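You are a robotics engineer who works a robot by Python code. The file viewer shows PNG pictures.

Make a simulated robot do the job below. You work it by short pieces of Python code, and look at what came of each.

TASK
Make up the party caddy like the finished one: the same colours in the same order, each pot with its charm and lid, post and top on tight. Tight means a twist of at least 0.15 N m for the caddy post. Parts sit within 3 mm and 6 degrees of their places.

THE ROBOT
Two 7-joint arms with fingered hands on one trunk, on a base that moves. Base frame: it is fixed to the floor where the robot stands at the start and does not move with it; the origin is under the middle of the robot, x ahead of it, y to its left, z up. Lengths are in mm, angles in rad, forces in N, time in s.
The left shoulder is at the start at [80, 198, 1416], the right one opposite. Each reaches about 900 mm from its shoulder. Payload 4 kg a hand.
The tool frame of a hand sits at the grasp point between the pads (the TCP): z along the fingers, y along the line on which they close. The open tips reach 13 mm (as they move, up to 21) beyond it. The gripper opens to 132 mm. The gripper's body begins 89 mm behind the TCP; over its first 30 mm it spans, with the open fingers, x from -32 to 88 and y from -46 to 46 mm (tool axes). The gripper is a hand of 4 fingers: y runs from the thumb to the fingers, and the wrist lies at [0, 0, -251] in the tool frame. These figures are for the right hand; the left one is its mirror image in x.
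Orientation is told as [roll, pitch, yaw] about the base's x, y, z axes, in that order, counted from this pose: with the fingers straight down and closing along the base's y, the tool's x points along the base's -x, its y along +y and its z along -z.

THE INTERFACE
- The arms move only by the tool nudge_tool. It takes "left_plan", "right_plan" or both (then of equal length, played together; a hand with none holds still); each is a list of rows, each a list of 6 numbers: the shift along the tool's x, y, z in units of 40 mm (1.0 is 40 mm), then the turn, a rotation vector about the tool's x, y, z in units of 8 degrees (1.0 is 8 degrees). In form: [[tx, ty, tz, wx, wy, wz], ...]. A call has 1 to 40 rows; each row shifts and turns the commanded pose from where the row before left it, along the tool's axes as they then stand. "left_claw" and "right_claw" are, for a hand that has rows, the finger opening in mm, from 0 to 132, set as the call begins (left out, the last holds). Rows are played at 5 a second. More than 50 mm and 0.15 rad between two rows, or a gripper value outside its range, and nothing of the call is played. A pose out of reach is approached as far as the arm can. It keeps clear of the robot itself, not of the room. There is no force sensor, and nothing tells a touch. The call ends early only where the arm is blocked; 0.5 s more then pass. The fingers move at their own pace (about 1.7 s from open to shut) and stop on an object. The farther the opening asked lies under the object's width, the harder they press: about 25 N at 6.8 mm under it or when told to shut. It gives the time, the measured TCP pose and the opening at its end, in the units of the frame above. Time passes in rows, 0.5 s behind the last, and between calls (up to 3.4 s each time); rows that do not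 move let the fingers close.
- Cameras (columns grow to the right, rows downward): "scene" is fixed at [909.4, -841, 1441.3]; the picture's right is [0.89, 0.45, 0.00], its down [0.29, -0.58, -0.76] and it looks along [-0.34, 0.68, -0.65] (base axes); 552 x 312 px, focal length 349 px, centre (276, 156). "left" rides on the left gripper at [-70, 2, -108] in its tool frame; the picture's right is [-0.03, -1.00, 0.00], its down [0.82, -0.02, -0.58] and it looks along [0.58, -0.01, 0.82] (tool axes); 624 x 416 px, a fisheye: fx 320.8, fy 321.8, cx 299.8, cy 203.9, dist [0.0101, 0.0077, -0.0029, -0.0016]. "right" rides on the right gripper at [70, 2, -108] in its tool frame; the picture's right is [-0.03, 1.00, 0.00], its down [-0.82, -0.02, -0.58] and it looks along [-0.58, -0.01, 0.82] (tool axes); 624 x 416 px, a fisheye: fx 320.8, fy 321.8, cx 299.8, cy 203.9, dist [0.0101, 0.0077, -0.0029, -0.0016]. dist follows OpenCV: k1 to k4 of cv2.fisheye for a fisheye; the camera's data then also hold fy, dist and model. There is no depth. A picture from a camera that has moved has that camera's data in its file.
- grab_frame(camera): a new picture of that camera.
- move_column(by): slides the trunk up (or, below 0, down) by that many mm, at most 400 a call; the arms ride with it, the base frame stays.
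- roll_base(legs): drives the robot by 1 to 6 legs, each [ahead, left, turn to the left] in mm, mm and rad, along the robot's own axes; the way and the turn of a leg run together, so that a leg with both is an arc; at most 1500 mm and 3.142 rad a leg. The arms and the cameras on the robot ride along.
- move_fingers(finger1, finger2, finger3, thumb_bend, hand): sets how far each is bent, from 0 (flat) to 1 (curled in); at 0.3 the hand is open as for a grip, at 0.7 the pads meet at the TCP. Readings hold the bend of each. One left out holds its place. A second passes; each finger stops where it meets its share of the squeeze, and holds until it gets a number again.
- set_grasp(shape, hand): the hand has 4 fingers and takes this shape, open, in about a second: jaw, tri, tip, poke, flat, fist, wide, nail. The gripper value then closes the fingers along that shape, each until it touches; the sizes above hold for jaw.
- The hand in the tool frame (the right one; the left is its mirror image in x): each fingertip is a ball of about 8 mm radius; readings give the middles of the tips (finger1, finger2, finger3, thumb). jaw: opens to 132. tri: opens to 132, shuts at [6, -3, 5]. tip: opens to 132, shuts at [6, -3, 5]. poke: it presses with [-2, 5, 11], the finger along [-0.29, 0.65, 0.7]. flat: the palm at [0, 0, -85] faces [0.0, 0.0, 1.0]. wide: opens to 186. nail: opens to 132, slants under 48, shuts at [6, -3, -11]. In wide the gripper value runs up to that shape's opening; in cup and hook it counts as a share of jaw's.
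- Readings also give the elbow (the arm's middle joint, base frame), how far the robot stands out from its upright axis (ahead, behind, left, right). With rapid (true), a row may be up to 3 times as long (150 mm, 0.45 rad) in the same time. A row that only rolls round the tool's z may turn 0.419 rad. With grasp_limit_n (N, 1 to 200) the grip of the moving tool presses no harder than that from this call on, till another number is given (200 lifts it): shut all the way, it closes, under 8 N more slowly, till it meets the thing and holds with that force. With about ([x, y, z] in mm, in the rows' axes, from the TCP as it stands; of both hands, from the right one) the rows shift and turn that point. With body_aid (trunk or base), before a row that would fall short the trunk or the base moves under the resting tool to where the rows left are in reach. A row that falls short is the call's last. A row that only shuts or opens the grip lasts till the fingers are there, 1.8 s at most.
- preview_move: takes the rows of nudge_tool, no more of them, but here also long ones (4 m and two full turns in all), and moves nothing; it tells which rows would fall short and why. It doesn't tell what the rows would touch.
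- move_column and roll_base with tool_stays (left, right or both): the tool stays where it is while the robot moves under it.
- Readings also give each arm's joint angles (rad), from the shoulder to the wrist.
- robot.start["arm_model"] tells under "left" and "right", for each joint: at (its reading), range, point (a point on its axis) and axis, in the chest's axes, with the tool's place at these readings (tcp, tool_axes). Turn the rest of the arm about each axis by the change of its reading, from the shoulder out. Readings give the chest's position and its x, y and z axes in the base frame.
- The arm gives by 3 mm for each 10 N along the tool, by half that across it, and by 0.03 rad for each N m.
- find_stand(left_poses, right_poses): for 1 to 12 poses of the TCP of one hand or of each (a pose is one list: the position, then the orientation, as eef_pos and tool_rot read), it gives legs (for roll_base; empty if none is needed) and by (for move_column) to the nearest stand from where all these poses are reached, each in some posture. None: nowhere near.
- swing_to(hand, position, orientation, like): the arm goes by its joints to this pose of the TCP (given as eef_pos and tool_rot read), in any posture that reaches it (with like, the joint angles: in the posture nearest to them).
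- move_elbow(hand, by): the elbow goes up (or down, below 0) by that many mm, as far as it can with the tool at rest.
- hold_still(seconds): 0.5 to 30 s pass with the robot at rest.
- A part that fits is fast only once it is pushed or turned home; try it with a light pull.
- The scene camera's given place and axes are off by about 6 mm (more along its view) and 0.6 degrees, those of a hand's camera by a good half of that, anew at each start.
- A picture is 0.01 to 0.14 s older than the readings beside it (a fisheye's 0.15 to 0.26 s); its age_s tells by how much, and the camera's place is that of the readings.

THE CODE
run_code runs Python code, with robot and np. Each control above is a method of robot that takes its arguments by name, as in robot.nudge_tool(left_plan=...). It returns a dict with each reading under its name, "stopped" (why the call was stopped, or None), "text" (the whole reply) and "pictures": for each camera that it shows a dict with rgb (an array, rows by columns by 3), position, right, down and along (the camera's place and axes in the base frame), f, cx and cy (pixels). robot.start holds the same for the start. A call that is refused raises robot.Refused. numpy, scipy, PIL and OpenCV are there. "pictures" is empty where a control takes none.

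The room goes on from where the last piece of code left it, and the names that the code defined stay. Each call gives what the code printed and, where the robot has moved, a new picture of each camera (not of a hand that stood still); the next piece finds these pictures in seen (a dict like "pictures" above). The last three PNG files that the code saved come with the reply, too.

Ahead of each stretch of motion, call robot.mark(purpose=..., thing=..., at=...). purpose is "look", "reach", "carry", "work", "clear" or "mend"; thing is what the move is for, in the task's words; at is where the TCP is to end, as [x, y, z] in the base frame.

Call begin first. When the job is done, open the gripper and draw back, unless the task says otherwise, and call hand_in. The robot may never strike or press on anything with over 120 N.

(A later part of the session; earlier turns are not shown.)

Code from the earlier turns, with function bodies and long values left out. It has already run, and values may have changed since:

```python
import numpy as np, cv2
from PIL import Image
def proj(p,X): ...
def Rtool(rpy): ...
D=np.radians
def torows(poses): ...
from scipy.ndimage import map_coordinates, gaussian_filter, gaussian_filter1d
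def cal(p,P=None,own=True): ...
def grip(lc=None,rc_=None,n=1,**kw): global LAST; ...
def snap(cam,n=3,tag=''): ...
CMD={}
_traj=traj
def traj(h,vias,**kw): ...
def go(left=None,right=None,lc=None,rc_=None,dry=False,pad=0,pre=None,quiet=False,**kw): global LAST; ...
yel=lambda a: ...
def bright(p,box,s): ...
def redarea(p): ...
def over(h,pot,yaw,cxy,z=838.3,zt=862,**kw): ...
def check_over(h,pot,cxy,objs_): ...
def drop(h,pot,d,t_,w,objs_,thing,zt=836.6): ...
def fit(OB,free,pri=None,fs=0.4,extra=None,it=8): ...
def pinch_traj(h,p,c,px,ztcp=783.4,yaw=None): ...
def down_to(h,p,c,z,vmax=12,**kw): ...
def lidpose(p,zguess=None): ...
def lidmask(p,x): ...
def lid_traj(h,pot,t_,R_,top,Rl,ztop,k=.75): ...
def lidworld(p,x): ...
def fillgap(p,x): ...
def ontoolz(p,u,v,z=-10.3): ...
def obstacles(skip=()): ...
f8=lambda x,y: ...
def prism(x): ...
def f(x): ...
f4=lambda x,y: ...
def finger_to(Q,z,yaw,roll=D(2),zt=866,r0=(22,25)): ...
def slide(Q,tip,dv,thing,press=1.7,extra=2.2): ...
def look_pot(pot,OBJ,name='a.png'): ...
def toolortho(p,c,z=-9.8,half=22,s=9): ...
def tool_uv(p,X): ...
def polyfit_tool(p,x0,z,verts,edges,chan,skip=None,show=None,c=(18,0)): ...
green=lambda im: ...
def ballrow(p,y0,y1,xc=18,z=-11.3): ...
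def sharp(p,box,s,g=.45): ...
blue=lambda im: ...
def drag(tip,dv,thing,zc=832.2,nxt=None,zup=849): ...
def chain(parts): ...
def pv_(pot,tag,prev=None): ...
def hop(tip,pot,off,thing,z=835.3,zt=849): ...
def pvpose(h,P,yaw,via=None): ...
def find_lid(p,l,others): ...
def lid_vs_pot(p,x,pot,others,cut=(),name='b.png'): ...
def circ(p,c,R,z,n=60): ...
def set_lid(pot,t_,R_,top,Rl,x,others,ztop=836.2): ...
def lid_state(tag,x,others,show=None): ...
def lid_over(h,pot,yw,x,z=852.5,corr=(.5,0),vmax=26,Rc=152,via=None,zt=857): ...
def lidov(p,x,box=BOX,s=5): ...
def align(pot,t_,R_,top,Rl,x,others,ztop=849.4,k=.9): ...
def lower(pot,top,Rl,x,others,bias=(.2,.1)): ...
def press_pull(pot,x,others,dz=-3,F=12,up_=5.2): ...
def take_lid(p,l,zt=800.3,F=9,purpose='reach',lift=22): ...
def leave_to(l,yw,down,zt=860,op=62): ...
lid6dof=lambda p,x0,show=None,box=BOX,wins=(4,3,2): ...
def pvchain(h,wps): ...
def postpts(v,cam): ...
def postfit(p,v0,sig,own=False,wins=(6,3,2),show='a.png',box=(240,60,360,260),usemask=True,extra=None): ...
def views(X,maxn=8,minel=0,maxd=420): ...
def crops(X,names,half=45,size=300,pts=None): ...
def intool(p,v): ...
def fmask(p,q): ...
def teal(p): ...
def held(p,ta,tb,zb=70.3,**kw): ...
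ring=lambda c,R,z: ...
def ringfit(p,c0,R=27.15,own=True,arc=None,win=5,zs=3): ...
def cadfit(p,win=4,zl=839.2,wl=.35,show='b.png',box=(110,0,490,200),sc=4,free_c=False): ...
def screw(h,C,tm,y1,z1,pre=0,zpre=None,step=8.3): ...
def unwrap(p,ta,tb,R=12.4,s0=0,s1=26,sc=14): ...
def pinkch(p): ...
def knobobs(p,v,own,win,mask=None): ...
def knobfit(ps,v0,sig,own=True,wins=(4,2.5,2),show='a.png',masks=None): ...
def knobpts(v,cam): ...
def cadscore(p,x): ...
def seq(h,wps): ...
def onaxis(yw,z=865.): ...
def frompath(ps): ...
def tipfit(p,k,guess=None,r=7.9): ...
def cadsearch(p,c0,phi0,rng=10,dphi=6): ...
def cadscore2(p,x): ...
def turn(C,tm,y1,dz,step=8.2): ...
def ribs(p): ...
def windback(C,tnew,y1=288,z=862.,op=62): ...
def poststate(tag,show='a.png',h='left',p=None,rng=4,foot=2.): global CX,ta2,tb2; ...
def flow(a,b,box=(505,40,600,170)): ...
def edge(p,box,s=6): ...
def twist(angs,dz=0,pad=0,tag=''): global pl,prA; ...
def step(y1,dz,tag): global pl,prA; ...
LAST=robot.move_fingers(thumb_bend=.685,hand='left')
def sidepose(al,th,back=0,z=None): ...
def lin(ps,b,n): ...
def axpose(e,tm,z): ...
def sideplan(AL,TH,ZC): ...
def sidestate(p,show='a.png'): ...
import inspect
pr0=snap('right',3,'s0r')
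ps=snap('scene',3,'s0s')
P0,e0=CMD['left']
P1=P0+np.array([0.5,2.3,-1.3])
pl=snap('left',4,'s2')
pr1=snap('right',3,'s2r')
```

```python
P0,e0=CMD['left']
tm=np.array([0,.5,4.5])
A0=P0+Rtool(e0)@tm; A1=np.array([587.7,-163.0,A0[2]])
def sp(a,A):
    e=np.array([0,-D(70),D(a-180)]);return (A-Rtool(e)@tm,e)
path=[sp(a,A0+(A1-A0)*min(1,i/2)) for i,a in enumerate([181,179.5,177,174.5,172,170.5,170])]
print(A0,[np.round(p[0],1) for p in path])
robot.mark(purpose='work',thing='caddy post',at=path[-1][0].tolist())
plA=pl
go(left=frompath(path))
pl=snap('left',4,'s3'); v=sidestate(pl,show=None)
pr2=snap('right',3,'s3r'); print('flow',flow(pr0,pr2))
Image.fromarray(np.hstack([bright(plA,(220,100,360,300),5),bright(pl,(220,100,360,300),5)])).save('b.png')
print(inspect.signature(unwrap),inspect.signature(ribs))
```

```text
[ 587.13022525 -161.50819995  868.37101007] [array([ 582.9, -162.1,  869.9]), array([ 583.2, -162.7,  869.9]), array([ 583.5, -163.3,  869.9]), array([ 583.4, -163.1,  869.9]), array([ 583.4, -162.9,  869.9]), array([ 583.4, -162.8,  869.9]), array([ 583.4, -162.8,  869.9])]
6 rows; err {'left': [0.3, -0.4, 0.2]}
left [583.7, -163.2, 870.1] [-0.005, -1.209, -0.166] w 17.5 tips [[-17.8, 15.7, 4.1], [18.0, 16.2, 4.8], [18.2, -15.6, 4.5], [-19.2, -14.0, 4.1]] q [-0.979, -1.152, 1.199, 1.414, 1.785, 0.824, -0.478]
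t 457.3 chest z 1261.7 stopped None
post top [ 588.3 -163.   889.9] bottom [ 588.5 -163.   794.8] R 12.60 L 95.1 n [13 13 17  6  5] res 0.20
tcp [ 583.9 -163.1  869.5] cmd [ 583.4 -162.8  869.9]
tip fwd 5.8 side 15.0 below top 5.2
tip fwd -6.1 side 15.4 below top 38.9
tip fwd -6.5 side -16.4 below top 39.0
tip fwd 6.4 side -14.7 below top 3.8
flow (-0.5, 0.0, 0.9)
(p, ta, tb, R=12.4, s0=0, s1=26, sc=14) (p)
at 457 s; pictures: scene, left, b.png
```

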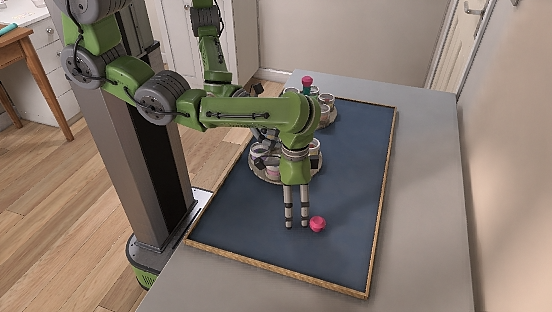

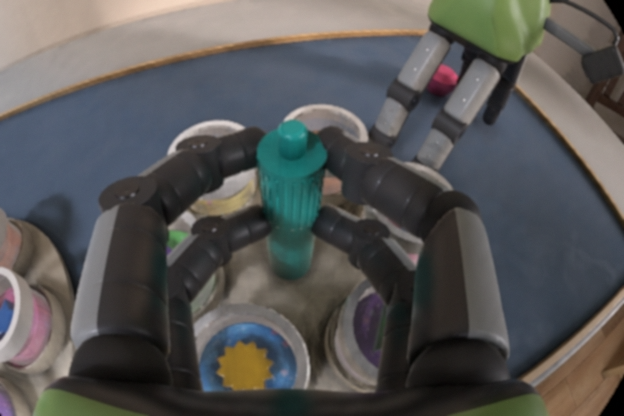

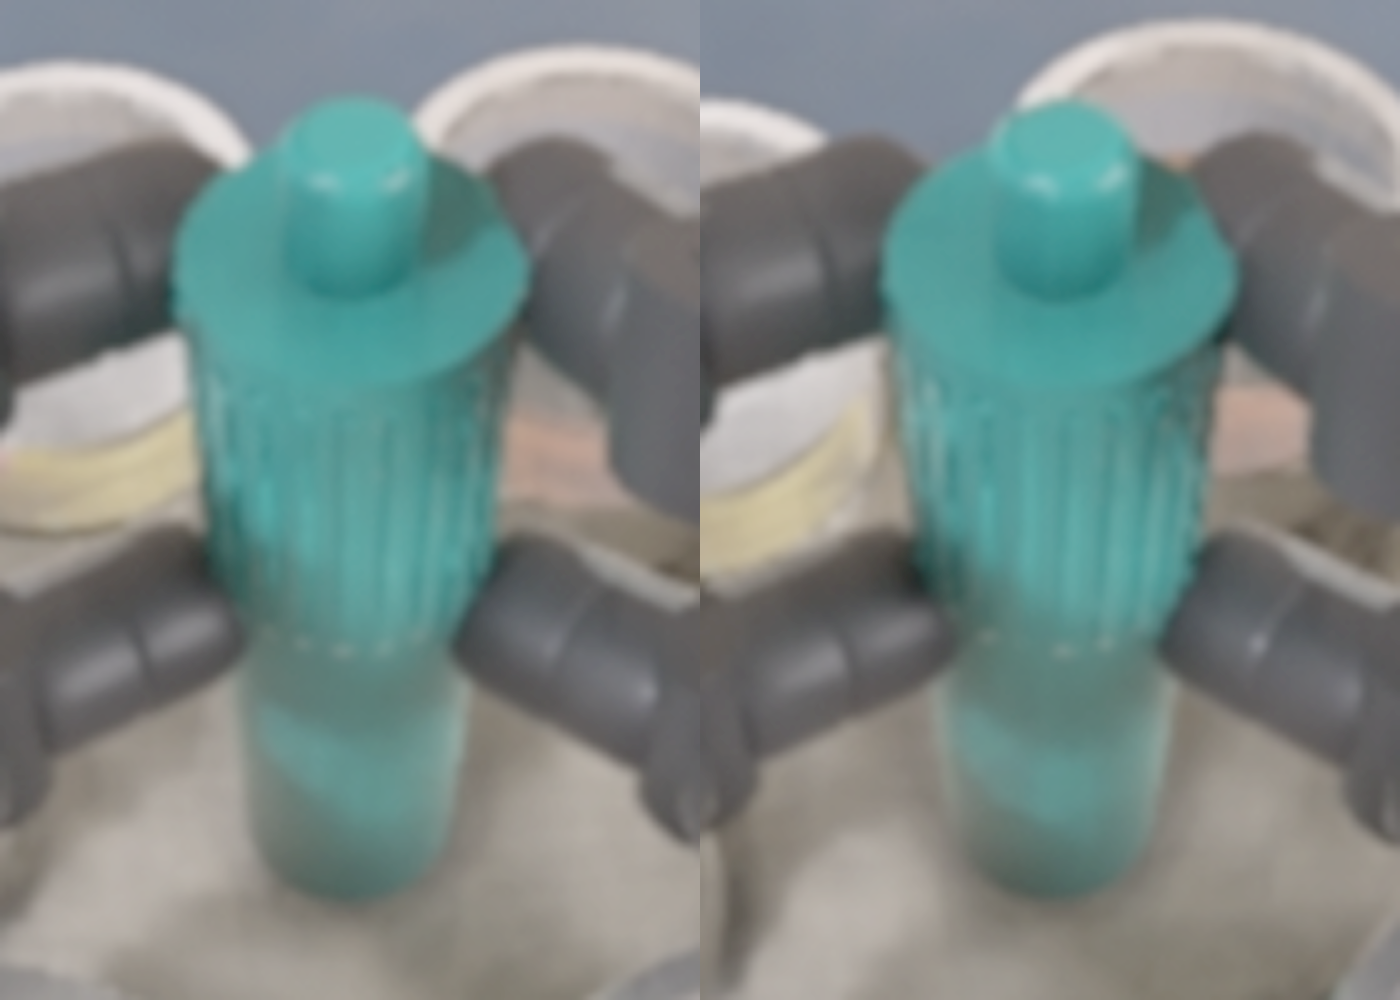

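```python
def ribphase(p,h0=12,h1=38,span=45,ret=False):
    v=p['_v'];q=cal(p,own=False);g=np.log(p['rgb'].astype(float).mean(2)+5)
    cam=q['position'];a0=np.arctan2(cam[1]-v[1],cam[0]-v[0]);da=np.arange(-span,span+.1,1.)
    hs=np.arange(h0,h1,.5);A,H=np.meshgrid(a0+D(da),hs)
    uv=proj(q,np.c_[v[0]+12.4*np.cos(A.ravel()),v[1]+12.4*np.sin(A.ravel()),v[2]-H.ravel()])
    im=map_coordinates(g,[uv[:,1],uv[:,0]],order=3).reshape(A.shape);s=im.mean(0);s=s-gaussian_filter1d(s,7)
    z=(s*np.hanning(len(s))*np.exp(-2j*np.pi*da/15)).sum();ph=-np.angle(z)/2/np.pi*15
    print('cam az %.1f  rib phase rel cam %.1f  world %.1f amp %.3f'%(np.degrees(a0)%360,ph%15,(np.degrees(a0)+ph)%15,abs(z)))
    return im
ims=[ribphase(p) for p in (plA,pl)]
im=np.vstack(ims);im=im-cv2.GaussianBlur(im,(0,0),6);Image.fromarray(np.clip(128+im*1500,0,255).astype(np.uint8)).resize((910,832),Image.BICUBIC).save('a.png')
for p in(plA,pl):
    print(np.round(p['_v'],2)); ribphase(p,40,52)
```

```text
cam az 181.8  rib phase rel cam 0.9  world 2.8 amp 0.615
cam az 170.8  rib phase rel cam 6.9  world 12.6 amp 0.727
[ 5.8915e+02 -1.6350e+02  8.8946e+02  1.2000e-01  4.9000e-01  1.2600e+01
  9.5100e+01]
cam az 181.8  rib phase rel cam 5.8  world 7.6 amp 0.013
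[ 5.8825e+02 -1.6305e+02  8.8987e+02  2.8000e-01  3.0000e-02  1.2600e+01
  9.5100e+01]
cam az 170.8  rib phase rel cam 11.7  world 2.5 amp 0.113
at 457 s; pictures: a.png
```

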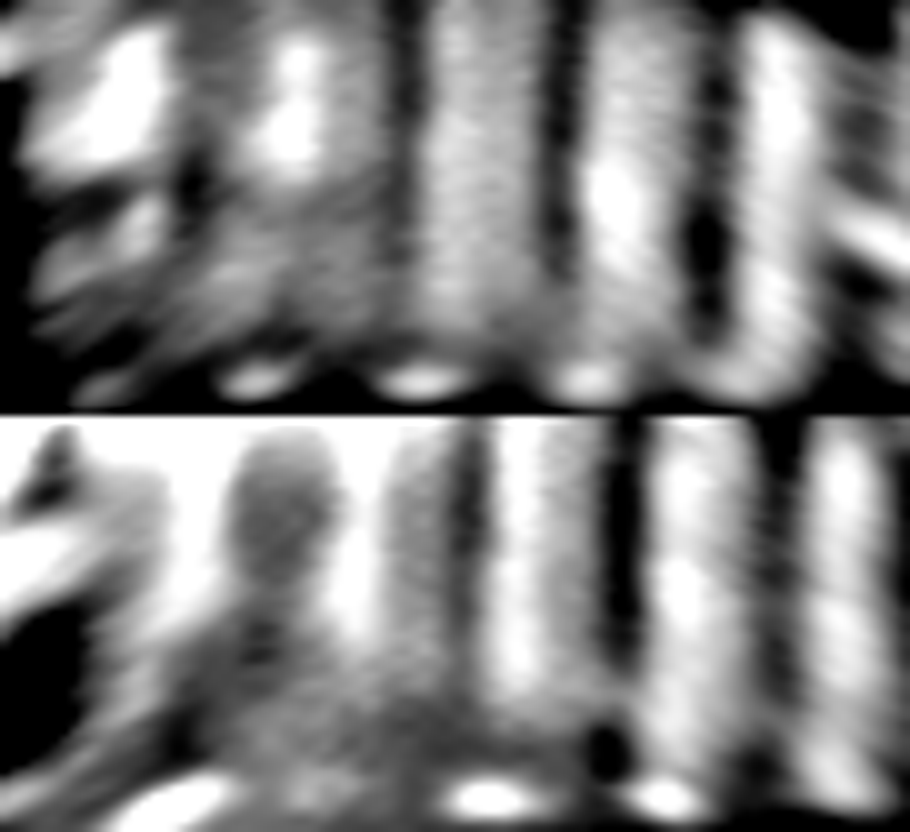

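```python
path=[sp(a,A1) for a in [170,168,165,162,159.5,158,157.5]]
robot.mark(purpose='work',thing='caddy post',at=path[-1][0].tolist())
plB=pl
go(left=frompath(path))
pl=snap('left',4,'s4'); v=sidestate(pl,show=None)
pr3=snap('right',3,'s4r'); print('flow',flow(pr0,pr3))
Image.fromarray(np.hstack([bright(plB,(220,100,360,300),5),bright(pl,(220,100,360,300),5)])).save('b.png')
ims=[ribphase(p) for p in (plA,plB,pl)]
im=np.vstack(ims);im=im-cv2.GaussianBlur(im,(0,0),6);Image.fromarray(np.clip(128+im*1000,0,255).astype(np.uint8)).resize((910,900),Image.BICUBIC).save('a.png')
```

```text
6 rows; err {'left': [1.0, -0.9, -1.4]}
left [584.6, -162.7, 868.5] [-0.007, -1.209, -0.385] w 17.6 tips [[-17.8, 15.7, 4.1], [18.1, 16.2, 3.0], [18.3, -15.3, 4.8], [-19.2, -14.0, 4.1]] q [-0.716, -1.185, 1.108, 1.548, 2.421, 0.38, -0.993]
t 459.0 chest z 1257.4 stopped None
post top [ 588.5 -163.1  889.5] bottom [ 588.6 -163.1  794.4] R 12.60 L 95.1 n [ 9 11 17  7  5] res 0.20
tcp [ 584.7 -162.3  868.7] cmd [ 583.6 -161.8  869.9]
tip fwd 6.3 side 14.9 below top 5.6
tip fwd -7.5 side 15.4 below top 38.8
tip fwd -5.8 side -16.1 below top 39.6
tip fwd 6.8 side -14.8 below top 4.3
flow (-0.8, -0.4, 0.84)
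cam az 181.8  rib phase rel cam 0.9  world 2.8 amp 0.615
cam az 170.8  rib phase rel cam 6.9  world 12.6 amp 0.727
cam az 158.2  rib phase rel cam 8.6  world 1.8 amp 1.162
at 459 s; pictures: scene, left, b.png, a.png
```

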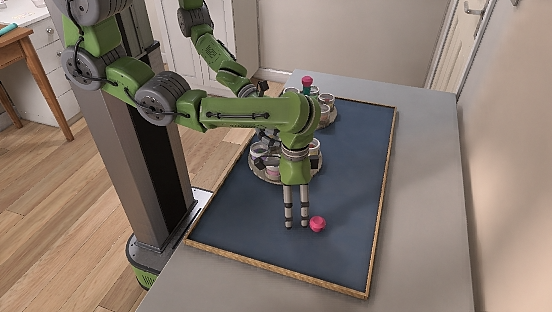

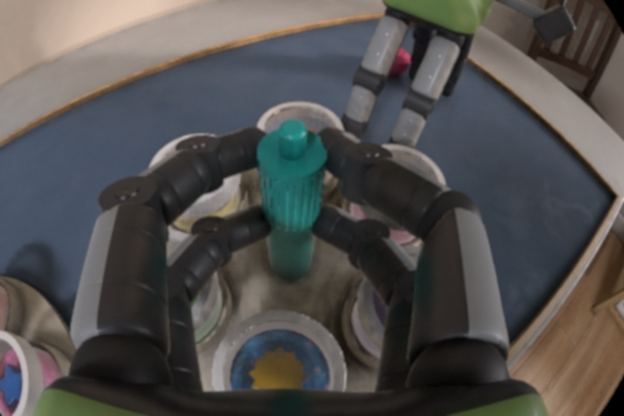

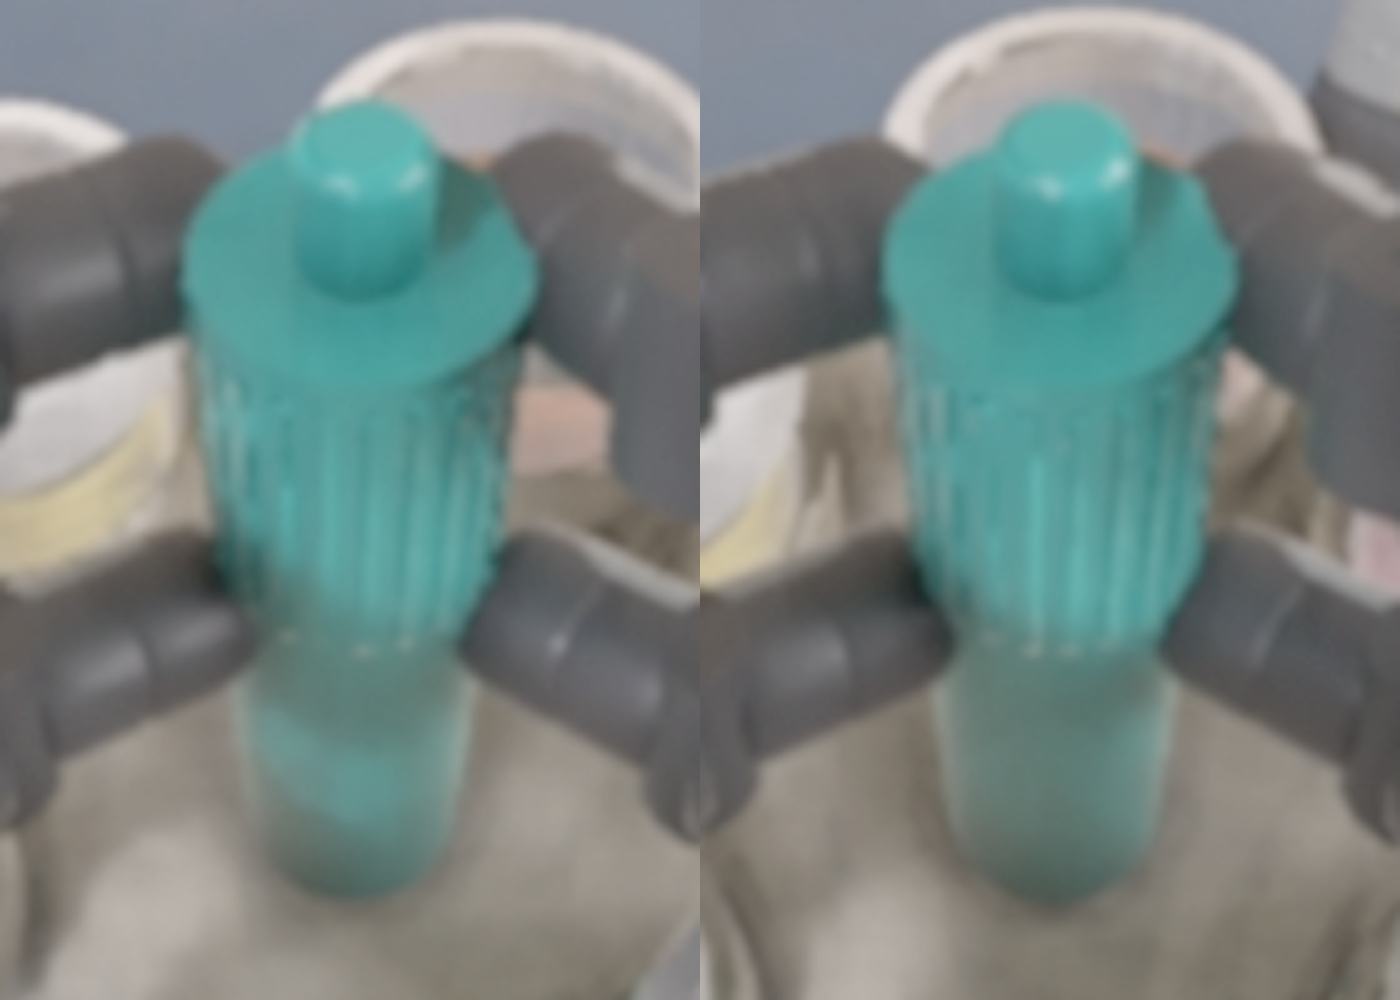

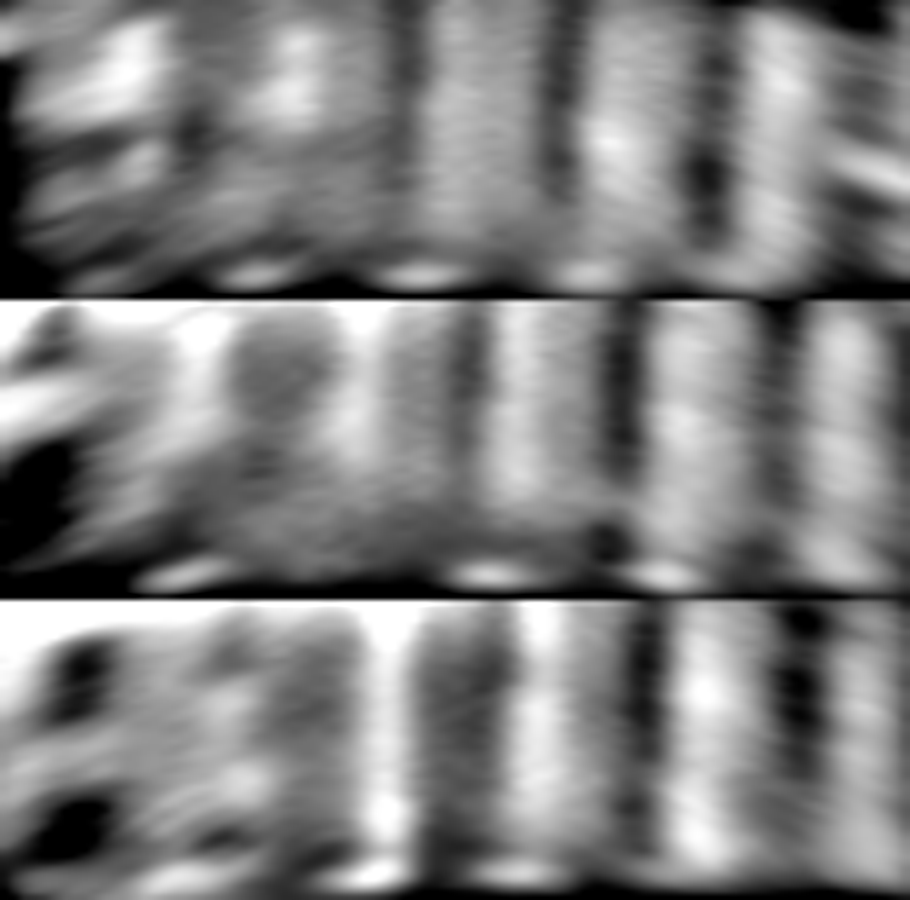

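```python
plC=pl
A2=np.array([587.6,-162.6,A1[2]])
path=[sp(157.5,A1)]+[sp(a,A2) for a in [160,165,171,176.5,180,181.5,182]]
robot.mark(purpose='reach',thing='caddy post',at=path[-1][0].tolist())
go(left=frompath(path),lc=35,pre={'left':1})
pl=snap('left',4,'s5'); v=sidestate(pl,show='a.png')
pr4=snap('right',3,'s5r'); print('flow',flow(pr0,pr4))
ims=[ribphase(p) for p in (plA,plB,plC,pl)]
im=np.vstack(ims);im=im-cv2.GaussianBlur(im,(0,0),6);Image.fromarray(np.clip(128+im*1000,0,255).astype(np.uint8)).resize((910,900),Image.BICUBIC).save('b.png')
```

```text
8 rows; err {'left': [-0.4, -1.9, -1.7]}
left [583.0, -165.1, 868.2] [0.002, -1.224, 0.032] w 35.3 tips [[-18.0, 25.4, 4.9], [17.3, 25.8, 4.4], [17.8, -25.0, 4.9], [-17.8, -25.1, 5.0]] q [-1.138, -0.853, 0.916, 1.532, 1.62, 1.281, -0.576]
t 461.8 chest z 1257.4 stopped None
post top [ 587.3 -163.6  889.1] bottom [ 587.2 -163.5  794. ] R 12.57 L 95.1 n [15 17 23 30  9] res 0.21
tcp [ 583.1 -165.3  868.6] cmd [ 583.4 -163.2  869.9]
tip fwd 6.5 side 23.8 below top 5.3
tip fwd -5.9 side 24.1 below top 38.3
tip fwd -5.6 side -26.7 below top 38.9
tip fwd 6.5 side -26.7 below top 5.4
flow (-0.5, -0.1, 0.83)
cam az 181.8  rib phase rel cam 0.9  world 2.8 amp 0.615
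cam az 170.8  rib phase rel cam 6.9  world 12.6 amp 0.727
cam az 158.2  rib phase rel cam 8.6  world 1.8 amp 1.162
cam az 183.1  rib phase rel cam 14.9  world 3.0 amp 0.563
at 462 s; pictures: scene, left, a.png, b.png
```

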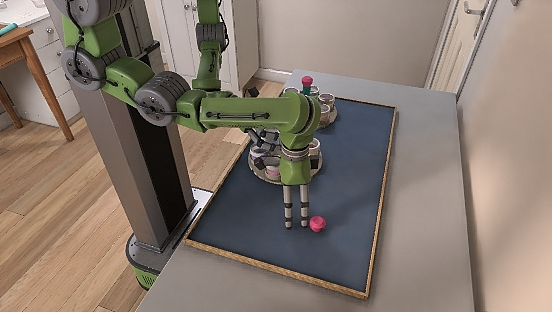

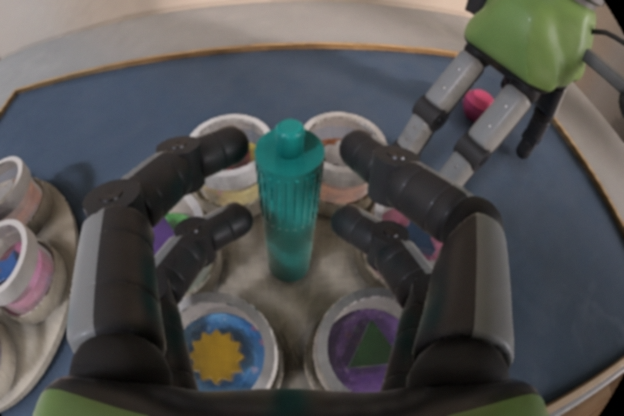

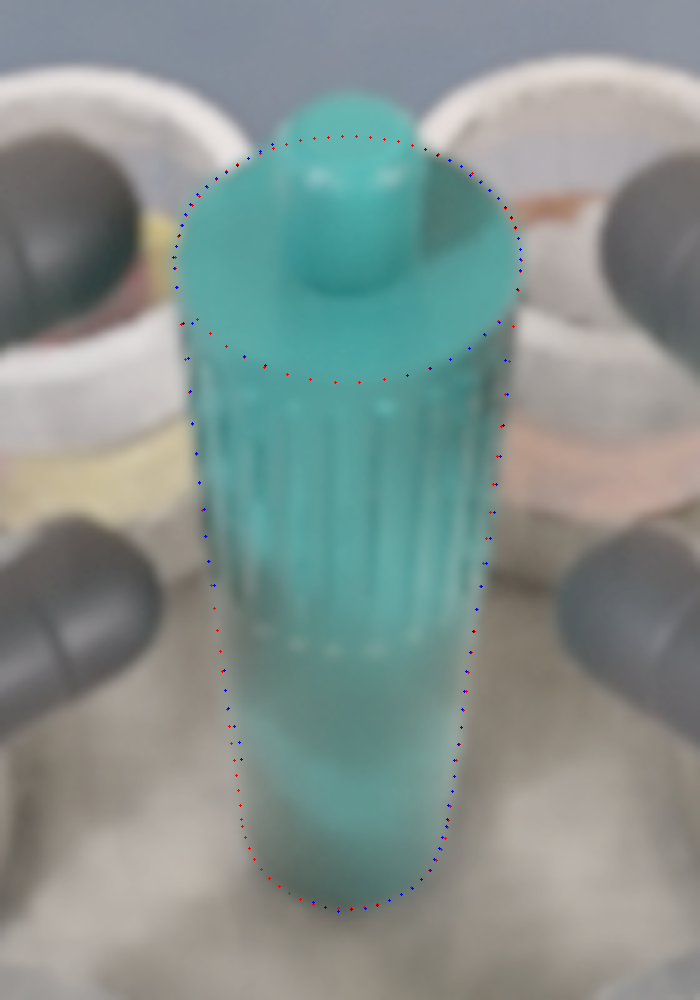

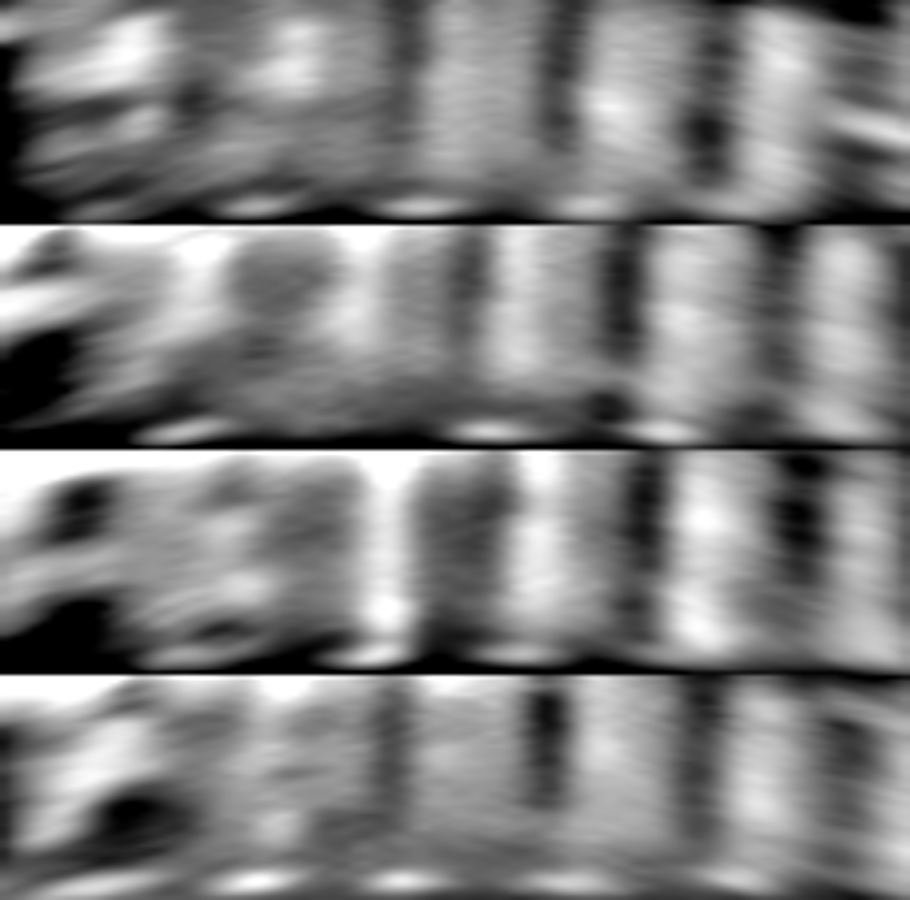

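```python
for i,p in enumerate((plA,plB,plC,pl)):
    p['_cx']=np.array([11,4.6,0,-3.5]);x=cadfit(p,show='abc'[i%3]+'.png',box=(110,60,490,416),sc=2)
    print(p.get('age_s'))
```

```text
caddy seen at [ 588.  -164.3] dz 0.2 turn -3.0 n [8, 26, 30, 22, 6]
0.208
caddy seen at [ 587.1 -163.8] dz 0.8 turn -3.1 n [19, 33, 29]
0.211
caddy seen at [ 587.6 -163.8] dz -0.3 turn -3.4 n [5, 31, 32]
0.231
caddy seen at [ 587.4 -164.2] dz -1.0 turn -3.0 n [4, 29, 29, 12]
0.221
at 462 s; pictures: b.png, c.png, a.png
```

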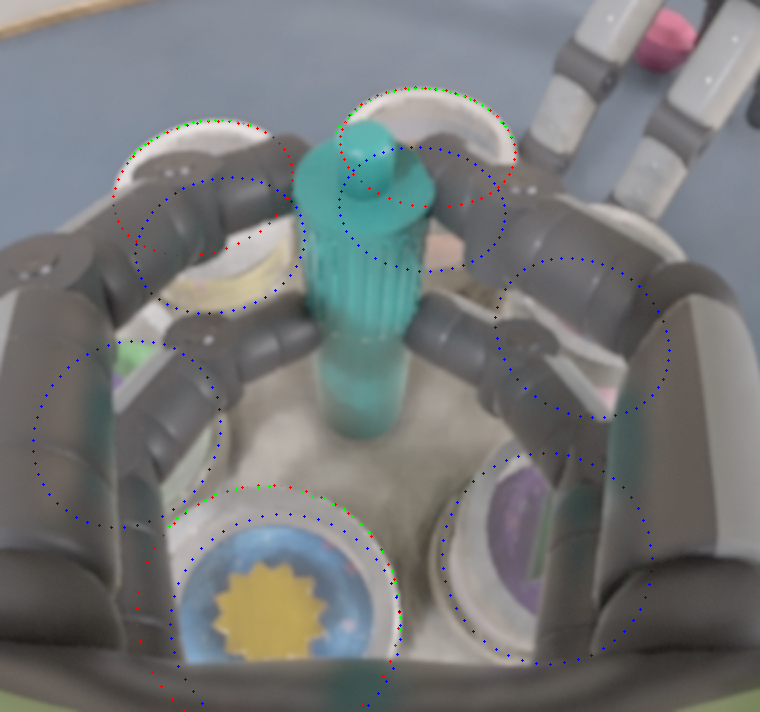

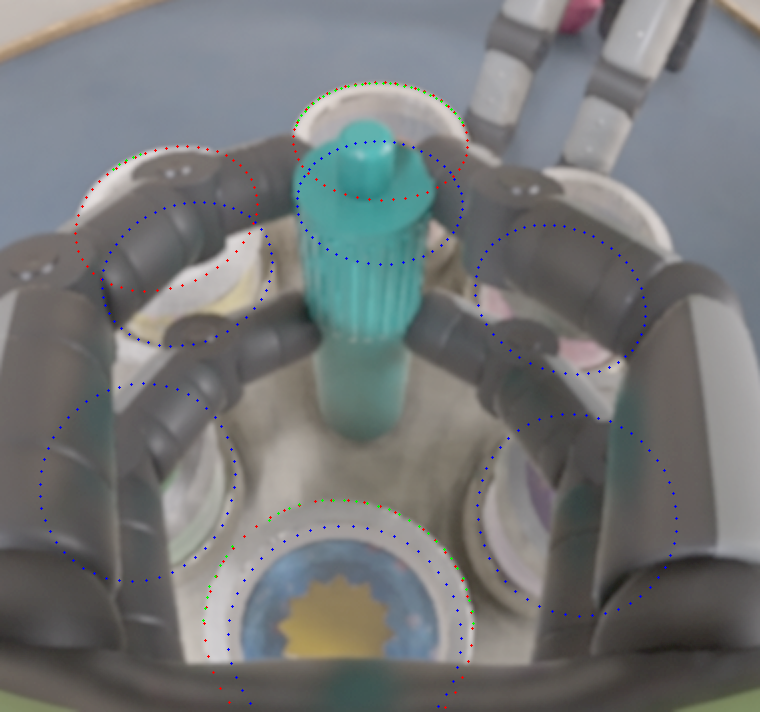

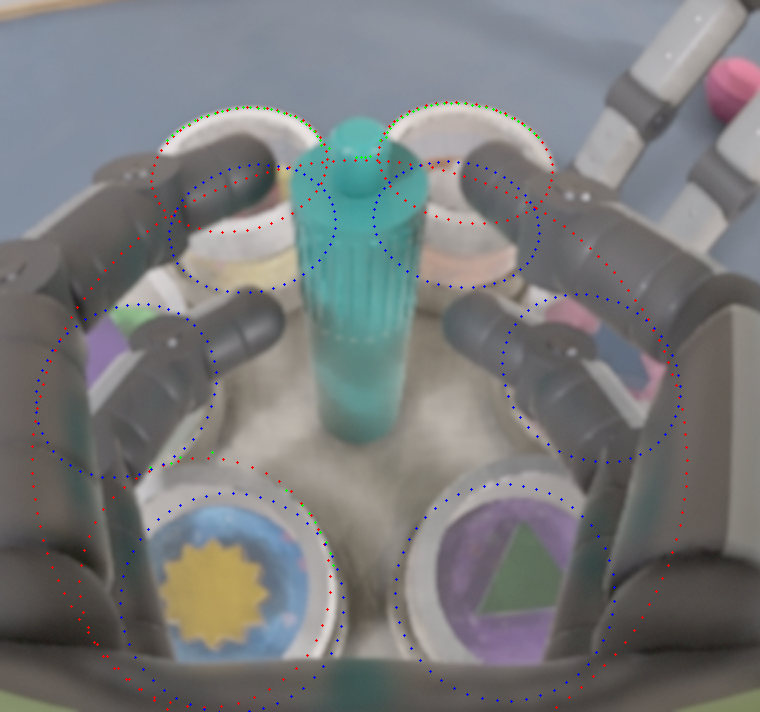

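```python
def look(tag):
    p=snap('left',4,tag);v=postfit(p,[587.6,-163.7,890,0,0,12.6,95.1],[3,3,3,.3,.3,.05,.05],box=(220,100,360,300),show=None,wins=(6,3,2),usemask=p['r']['left_width']<30);p['_v']=v
    p['_cx']=np.array([10.5,4.3,0,-3.2]);cadfit(p,show=None);im=ribphase(p);print('flow',flow(pr0,snap('right',3,tag+'r')));p['_im']=im;return p
def showribs(ps,f='b.png'):
    im=np.vstack([p['_im'] if '_im' in p else ribphase(p) for p in ps]);im=im-cv2.GaussianBlur(im,(0,0),6);Image.fromarray(np.clip(128+im*1000,0,255).astype(np.uint8)).resize((910,180*len(ps)),Image.BICUBIC).save(f)
plD=pl
robot.mark(purpose='work',thing='caddy post',at=sp(170,A1)[0].tolist())
path=[sp(182,A2)]+[sp(a,A1) for a in [180.5,178,175,172,170.5,170]]
go(left=frompath(path),lc=0,pre={'left':2})
plE=look('s6');showribs([plD,plE])
```

```text
8 rows; err {'left': [3.0, -0.9, -1.3]}
left [586.4, -163.7, 868.6] [0.011, -1.21, -0.185] w 17.8 tips [[-18.1, 14.4, 3.9], [18.2, 15.8, 3.3], [18.3, -16.2, 4.9], [-18.5, -14.3, 4.0]] q [-0.976, -0.981, 0.915, 1.632, 1.876, 0.876, -0.641]
t 464.7 chest z 1258.0 stopped None
post top [ 588.3 -163.7  889.1] bottom [ 588.5 -162.8  794. ] R 12.59 L 95.1 n [13 13 20  4  7] res 0.20
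caddy seen at [ 587.1 -163.9] dz 0.3 turn -3.7 n [18, 32, 28]
cam az 170.4  rib phase rel cam 8.6  world 14.1 amp 0.600
flow (-0.1, -1.2, 0.57)
cam az 183.1  rib phase rel cam 14.9  world 3.0 amp 0.563
at 465 s; pictures: scene, left, b.png
```

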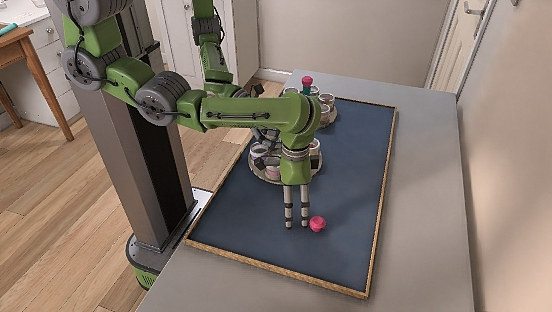

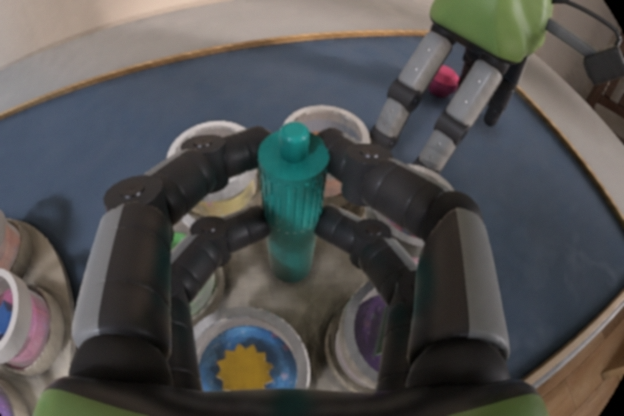

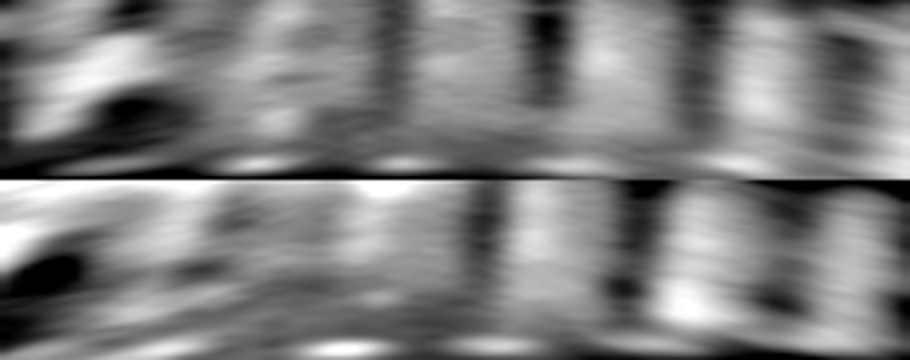

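```python
A3=A1+np.array([.7,0,.3])
path=[sp(170,A1)]+[sp(a,A3) for a in [168.5,166,163.5,162,161.5]]
robot.mark(purpose='work',thing='caddy post',at=path[-1][0].tolist())
go(left=frompath(path))
plF=look('s7');showribs([plD,plE,plF])
```

```text
5 rows; err {'left': [0.8, -0.9, -1.7]}
left [585.0, -163.0, 868.5] [-0.01, -1.206, -0.303] w 17.8 tips [[-18.1, 14.4, 3.9], [17.4, 15.5, 3.2], [18.1, -16.9, 4.6], [-18.6, -13.9, 5.2]] q [-0.813, -1.059, 0.944, 1.653, 2.183, 0.574, -0.826]
t 466.2 chest z 1257.9 stopped None
post top [ 586.8 -163.8  890.5] bottom [ 587.3 -163.7  795.4] R 12.60 L 95.1 n [ 8 13 20  5  5] res 0.27
caddy seen at [ 586.2 -164.5] dz 0.9 turn -3.8 n [17, 33, 31]
cam az 161.8  rib phase rel cam 1.2  world 12.9 amp 0.842
flow (0.8, -1.1, 0.87)
cam az 183.1  rib phase rel cam 14.9  world 3.0 amp 0.563
at 466 s; pictures: scene, left, b.png
```

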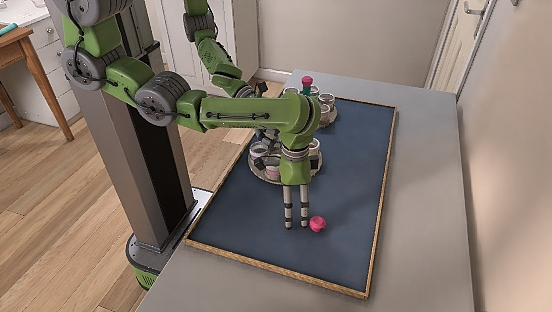

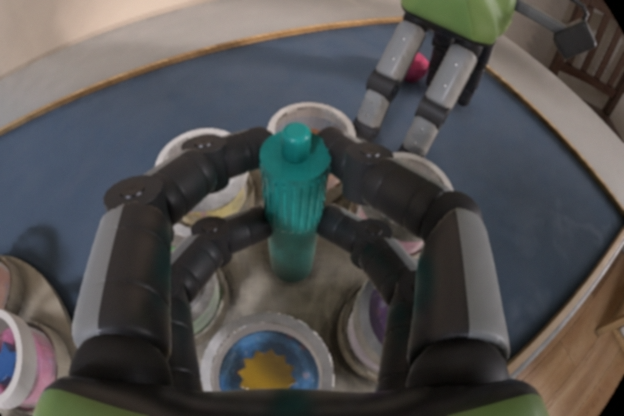

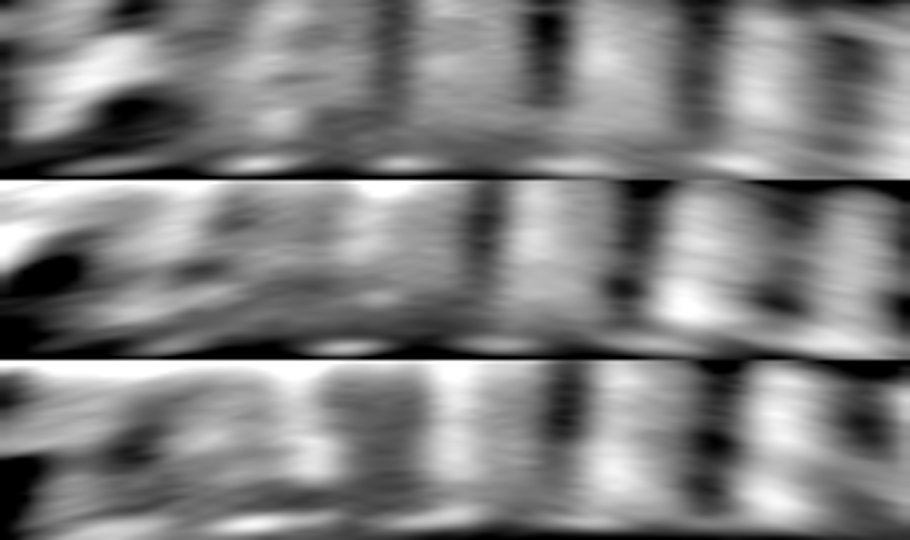

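```python
PL,eL=CMD['left'];zt=Rtool(eL)[:,2];print(zt)
PLend=PL-zt*135+np.array([0,0,15])
print(PLend)
L=traj('left',[PL-zt*25+[0,0,6],PLend],yaw=eL[2],tilt=tuple(eL[:2]),rad=10,vmax=22,acc=6)
print(L[0],[np.round(L[1](u)[0],1).tolist() for u in np.linspace(0,1,6)],L[1](.5)[1])
PR_=CMD['right'][0]
R=traj('right',[[PR_[0],PR_[1],845],[759,-349.5,845],[759,-349.5,809]],yaw=CMD['right'][1][2],rad=10,vmax=22,acc=6)
go(left=L,right=R,dry=True);
R=traj('right',[[PR_[0],PR_[1],940],[587,-164,940],[587,-164,905]],yaw=CMD['right'][1][2],rad=10,vmax=22,acc=6)
go(left=(*L,'early'),right=R,dry=True);
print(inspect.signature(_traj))
```

```text
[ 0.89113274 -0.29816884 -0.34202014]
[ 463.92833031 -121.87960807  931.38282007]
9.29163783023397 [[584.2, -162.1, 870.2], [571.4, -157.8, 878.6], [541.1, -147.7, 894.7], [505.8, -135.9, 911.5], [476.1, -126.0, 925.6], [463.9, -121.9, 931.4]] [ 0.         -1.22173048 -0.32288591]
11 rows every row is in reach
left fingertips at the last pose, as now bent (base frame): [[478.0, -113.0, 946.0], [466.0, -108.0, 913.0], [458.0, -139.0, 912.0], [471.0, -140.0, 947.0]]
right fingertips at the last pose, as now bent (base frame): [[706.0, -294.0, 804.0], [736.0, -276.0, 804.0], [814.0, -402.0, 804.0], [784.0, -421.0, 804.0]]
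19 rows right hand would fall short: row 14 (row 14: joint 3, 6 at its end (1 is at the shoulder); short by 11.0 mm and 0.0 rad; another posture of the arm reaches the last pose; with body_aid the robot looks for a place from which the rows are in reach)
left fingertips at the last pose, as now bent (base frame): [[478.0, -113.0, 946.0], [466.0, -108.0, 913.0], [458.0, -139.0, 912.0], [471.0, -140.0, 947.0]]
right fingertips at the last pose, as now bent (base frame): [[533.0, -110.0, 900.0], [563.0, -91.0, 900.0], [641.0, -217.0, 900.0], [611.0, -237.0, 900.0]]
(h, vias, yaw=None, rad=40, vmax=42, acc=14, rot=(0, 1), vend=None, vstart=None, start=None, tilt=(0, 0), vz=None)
at 466 s; pictures: scene
```

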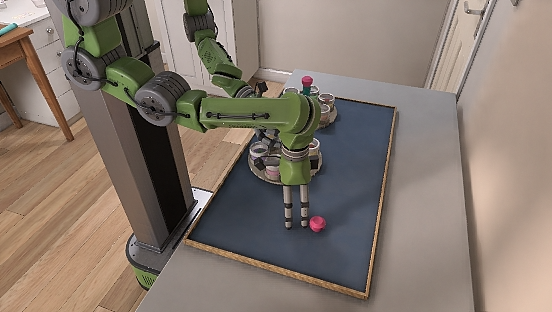

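```python
print(LAST['right_joint angles'])
am=robot.start['arm_model']['right']
try: print([j['range'] for j in am['joints']])
except Exception as ex: print(am)
for yw in (-40,-20,0,10,20,31,45,60,80):
  for zt_ in (930,):
    R=traj('right',[[PR_[0],PR_[1],845],[759,-349.5,845],[759,-349.5,zt_],[587,-164,zt_],[587,-164,905]],yaw=D(yw),rot=(0.05,.3),rad=10,vmax=35,acc=12)
    print(yw,zt_,end=' ');pv=robot.preview_move(left_plan=torows([L[1](u) for u in np.linspace(0,1,11)])+[[0.]*6]*(int(np.ceil(R[0]))-10),right_plan=torows([R[1](u) for u in np.linspace(0,1,int(np.ceil(R[0]))+1)]));print(pv['text'].split('\n')[0][:300])
```

```text
[-0.024, -0.351, 1.326, 0.782, 2.377, 2.206, 0.386]
{'at': [0.17575, -0.68557, 1.22993, 1.41337, 2.11028, 2.56057, 0.36355], 'range': [[-1.8675, 1.8675], [-1.15192, 2.16421], [-0.45379, 1.65806], [0.03491, 2.56563], [-2.86234, 2.86234], [-2.86234, 2.86234], [-3.00197, 3.00197]], 'point': [[78.3, -197.0, 100.3], [78.4, -197.1, 0.3], [-26.2, -178.5, -129.8], [89.9, -199.2, -254.7], [192.3, -217.3, -251.1], [381.5, -250.9, -172.6], [381.6, -250.9, -242.6]], 'axis': [[0.0012, -0.0003, -1.0], [-0.1748, -0.9846, 0.0001], [-0.1748, -0.9846, 0.0001], [-0.1748, -0.9846, 0.0001], [0.9114, -0.1618, 0.3783], [0.8104, 0.3078, -0.4986], [0.0019, 0.0001, -1.0]], 'slides': [False, False, False, False, False, False, False], 'tcp': [381.9, -250.9, -424.0], 'tool_axes': [[-1.0, 0.0002, -0.0019], [0.0002, 1.0, 0.0001], [0.0019, 0.0001, -1.0]]}
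-40 930 every row is in reach
-20 930 every row is in reach
0 930 every row is in reach
10 930 every row is in reach
20 930 every row is in reach
31 930 every row is in reach
45 930 every row is in reach
60 930 every row is in reach
80 930 every row is in reach
at 466 s; pictures: scene
```

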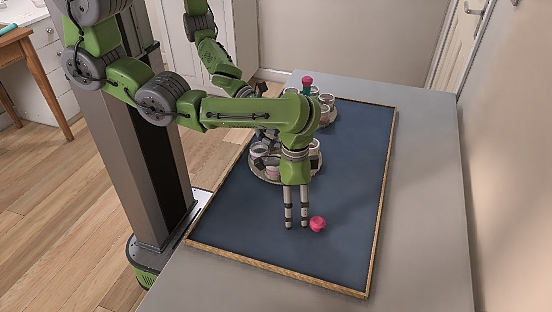

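```python
for yw in (0,15,31,45,60,80):
  for zt_ in (936,942,950,965):
    R=traj('right',[[PR_[0],PR_[1],845],[759,-349.5,845],[759,-349.5,zt_],[587,-164,zt_],[587,-164,905]],yaw=D(yw),rot=(0.05,.3),rad=10,vmax=35,acc=12)
    print(yw,zt_,end=' ');pv=robot.preview_move(left_plan=torows([L[1](u) for u in np.linspace(0,1,11)])+[[0.]*6]*(int(np.ceil(R[0]))-10),right_plan=torows([R[1](u) for u in np.linspace(0,1,int(np.ceil(R[0]))+1)]));print(pv['text'].split('\n')[0][:130])
```

```text
0 936 every row is in reach
0 942 right hand would fall short: row 15 (row 15: joint 3, 6 at its end (1 is at the shoulder); short by 12.0 mm and 0.0 rad; another p
0 950 right hand would fall short: row 14, 15 (row 14: joint 3, 6 at its end (1 is at the shoulder); short by 35.0 mm and 0.0 rad; anoth
0 965 right hand would fall short: row 13, 14, 15, 16 (row 13: joint 3, 6 at its end (1 is at the shoulder); short by 32.0 mm and 0.0 ra
15 936 every row is in reach
15 942 right hand would fall short: row 14 (row 14: joint 3, 6 at its end (1 is at the shoulder); short by 12.0 mm and 0.0 rad; another p
15 950 right hand would fall short: row 14, 15 (row 14: joint 3, 6 at its end (1 is at the shoulder); short by 35.0 mm and 0.0 rad; anoth
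15 965 right hand would fall short: row 13, 14, 15, 16 (row 13: joint 3, 6 at its end (1 is at the shoulder); short by 32.0 mm and 0.0 ra
31 936 every row is in reach
31 942 right hand would fall short: row 14 (row 14: joint 3, 6 at its end (1 is at the shoulder); short by 12.0 mm and 0.0 rad; another p
31 950 right hand would fall short: row 14, 15 (row 14: joint 3, 6 at its end (1 is at the shoulder); short by 35.0 mm and 0.0 rad; anoth
31 965 right hand would fall short: row 13, 14, 15, 16 (row 13: joint 3, 6 at its end (1 is at the shoulder); short by 32.0 mm and 0.0 ra
45 936 every row is in reach
45 942 right hand would fall short: row 14 (row 14: joint 3, 6 at its end (1 is at the shoulder); short by 12.0 mm and 0.0 rad; another p
45 950 right hand would fall short: row 14, 15 (row 14: joint 3, 6 at its end (1 is at the shoulder); short by 35.0 mm and 0.0 rad; anoth
45 965 right hand would fall short: row 13, 14, 15, 16 (row 13: joint 3, 6 at its end (1 is at the shoulder); short by 32.0 mm and 0.0 ra
60 936 every row is in reach
60 942 right hand would fall short: row 14 (row 14: joint 3, 6 at its end (1 is at the shoulder); short by 12.0 mm and 0.0 rad; another p
60 950 right hand would fall short: row 14, 15 (row 14: joint 3, 6 at its end (1 is at the shoulder); short by 35.0 mm and 0.0 rad; anoth
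60 965 right hand would fall short: row 13, 14, 15, 16 (row 13: joint 3, 6 at its end (1 is at the shoulder); short by 31.0 mm and 0.0 ra
80 936 every row is in reach
80 942 right hand would fall short: row 17 (row 17: joint 3, 6 at its end (1 is at the shoulder); short by 24.0 mm and 0.0 rad; another p
80 950 right hand would fall short: row 16, 17 (row 16: joint 3, 6 at its end (1 is at the shoulder); short by 35.0 mm and 0.0 rad; anoth
80 965 right hand would fall short: row 15, 16, 17, 18 (row 15: joint 3, 6 at its end (1 is at the shoulder); short by 31.0 mm and 0.0 ra
at 466 s; pictures: scene
```

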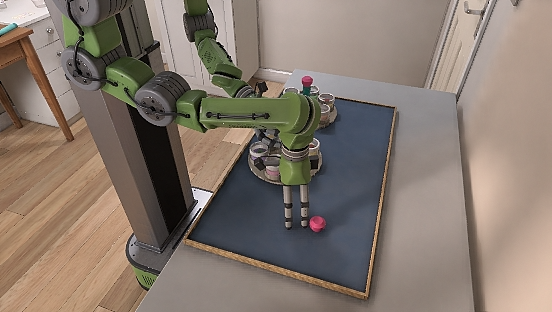

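```python
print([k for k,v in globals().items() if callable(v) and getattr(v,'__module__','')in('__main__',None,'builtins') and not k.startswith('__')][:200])
robot.mark(purpose='clear',thing='caddy post',at=(CMD['left'][0]+[0,0,45]).tolist())
grip(lc=44,n=1)
plG=look('s8')
z0=LAST['chest position'][2];print(LAST['right_eef_pos'],CMD)
```

```text
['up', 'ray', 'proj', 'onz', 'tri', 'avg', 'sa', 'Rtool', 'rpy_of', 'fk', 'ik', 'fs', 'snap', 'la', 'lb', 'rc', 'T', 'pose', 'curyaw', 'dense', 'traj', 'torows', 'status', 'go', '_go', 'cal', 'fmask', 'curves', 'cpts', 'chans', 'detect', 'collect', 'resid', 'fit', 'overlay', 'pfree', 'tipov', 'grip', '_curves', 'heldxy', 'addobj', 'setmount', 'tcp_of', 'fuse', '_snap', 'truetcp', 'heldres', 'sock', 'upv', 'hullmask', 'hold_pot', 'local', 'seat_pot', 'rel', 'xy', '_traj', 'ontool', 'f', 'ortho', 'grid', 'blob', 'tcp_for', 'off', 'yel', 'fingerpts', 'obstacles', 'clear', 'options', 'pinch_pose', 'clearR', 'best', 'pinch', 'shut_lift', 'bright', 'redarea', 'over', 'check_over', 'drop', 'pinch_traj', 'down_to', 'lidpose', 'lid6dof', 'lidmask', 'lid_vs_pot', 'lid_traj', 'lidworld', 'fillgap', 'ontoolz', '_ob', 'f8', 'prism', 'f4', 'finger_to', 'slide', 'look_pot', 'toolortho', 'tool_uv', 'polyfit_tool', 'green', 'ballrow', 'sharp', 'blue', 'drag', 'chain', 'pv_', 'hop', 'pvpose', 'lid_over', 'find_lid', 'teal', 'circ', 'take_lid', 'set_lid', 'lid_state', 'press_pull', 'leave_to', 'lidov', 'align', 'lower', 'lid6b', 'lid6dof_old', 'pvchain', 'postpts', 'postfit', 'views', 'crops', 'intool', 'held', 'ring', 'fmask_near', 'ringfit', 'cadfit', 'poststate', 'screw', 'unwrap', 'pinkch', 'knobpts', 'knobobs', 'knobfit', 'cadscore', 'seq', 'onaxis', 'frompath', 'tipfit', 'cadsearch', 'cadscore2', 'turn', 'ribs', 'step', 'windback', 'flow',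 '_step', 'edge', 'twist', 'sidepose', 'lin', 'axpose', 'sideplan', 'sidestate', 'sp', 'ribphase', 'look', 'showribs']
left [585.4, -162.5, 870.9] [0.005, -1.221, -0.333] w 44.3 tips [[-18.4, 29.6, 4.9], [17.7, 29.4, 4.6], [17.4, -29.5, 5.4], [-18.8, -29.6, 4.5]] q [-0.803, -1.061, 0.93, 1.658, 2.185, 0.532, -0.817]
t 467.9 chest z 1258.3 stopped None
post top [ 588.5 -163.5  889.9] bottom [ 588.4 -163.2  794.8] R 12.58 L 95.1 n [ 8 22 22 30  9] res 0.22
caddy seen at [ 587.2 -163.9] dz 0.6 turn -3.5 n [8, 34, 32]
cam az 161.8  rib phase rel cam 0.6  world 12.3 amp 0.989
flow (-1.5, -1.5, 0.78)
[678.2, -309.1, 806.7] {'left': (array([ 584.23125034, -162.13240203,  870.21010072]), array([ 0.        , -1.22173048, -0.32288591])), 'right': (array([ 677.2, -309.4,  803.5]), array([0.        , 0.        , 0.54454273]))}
at 468 s; pictures: scene, left
```

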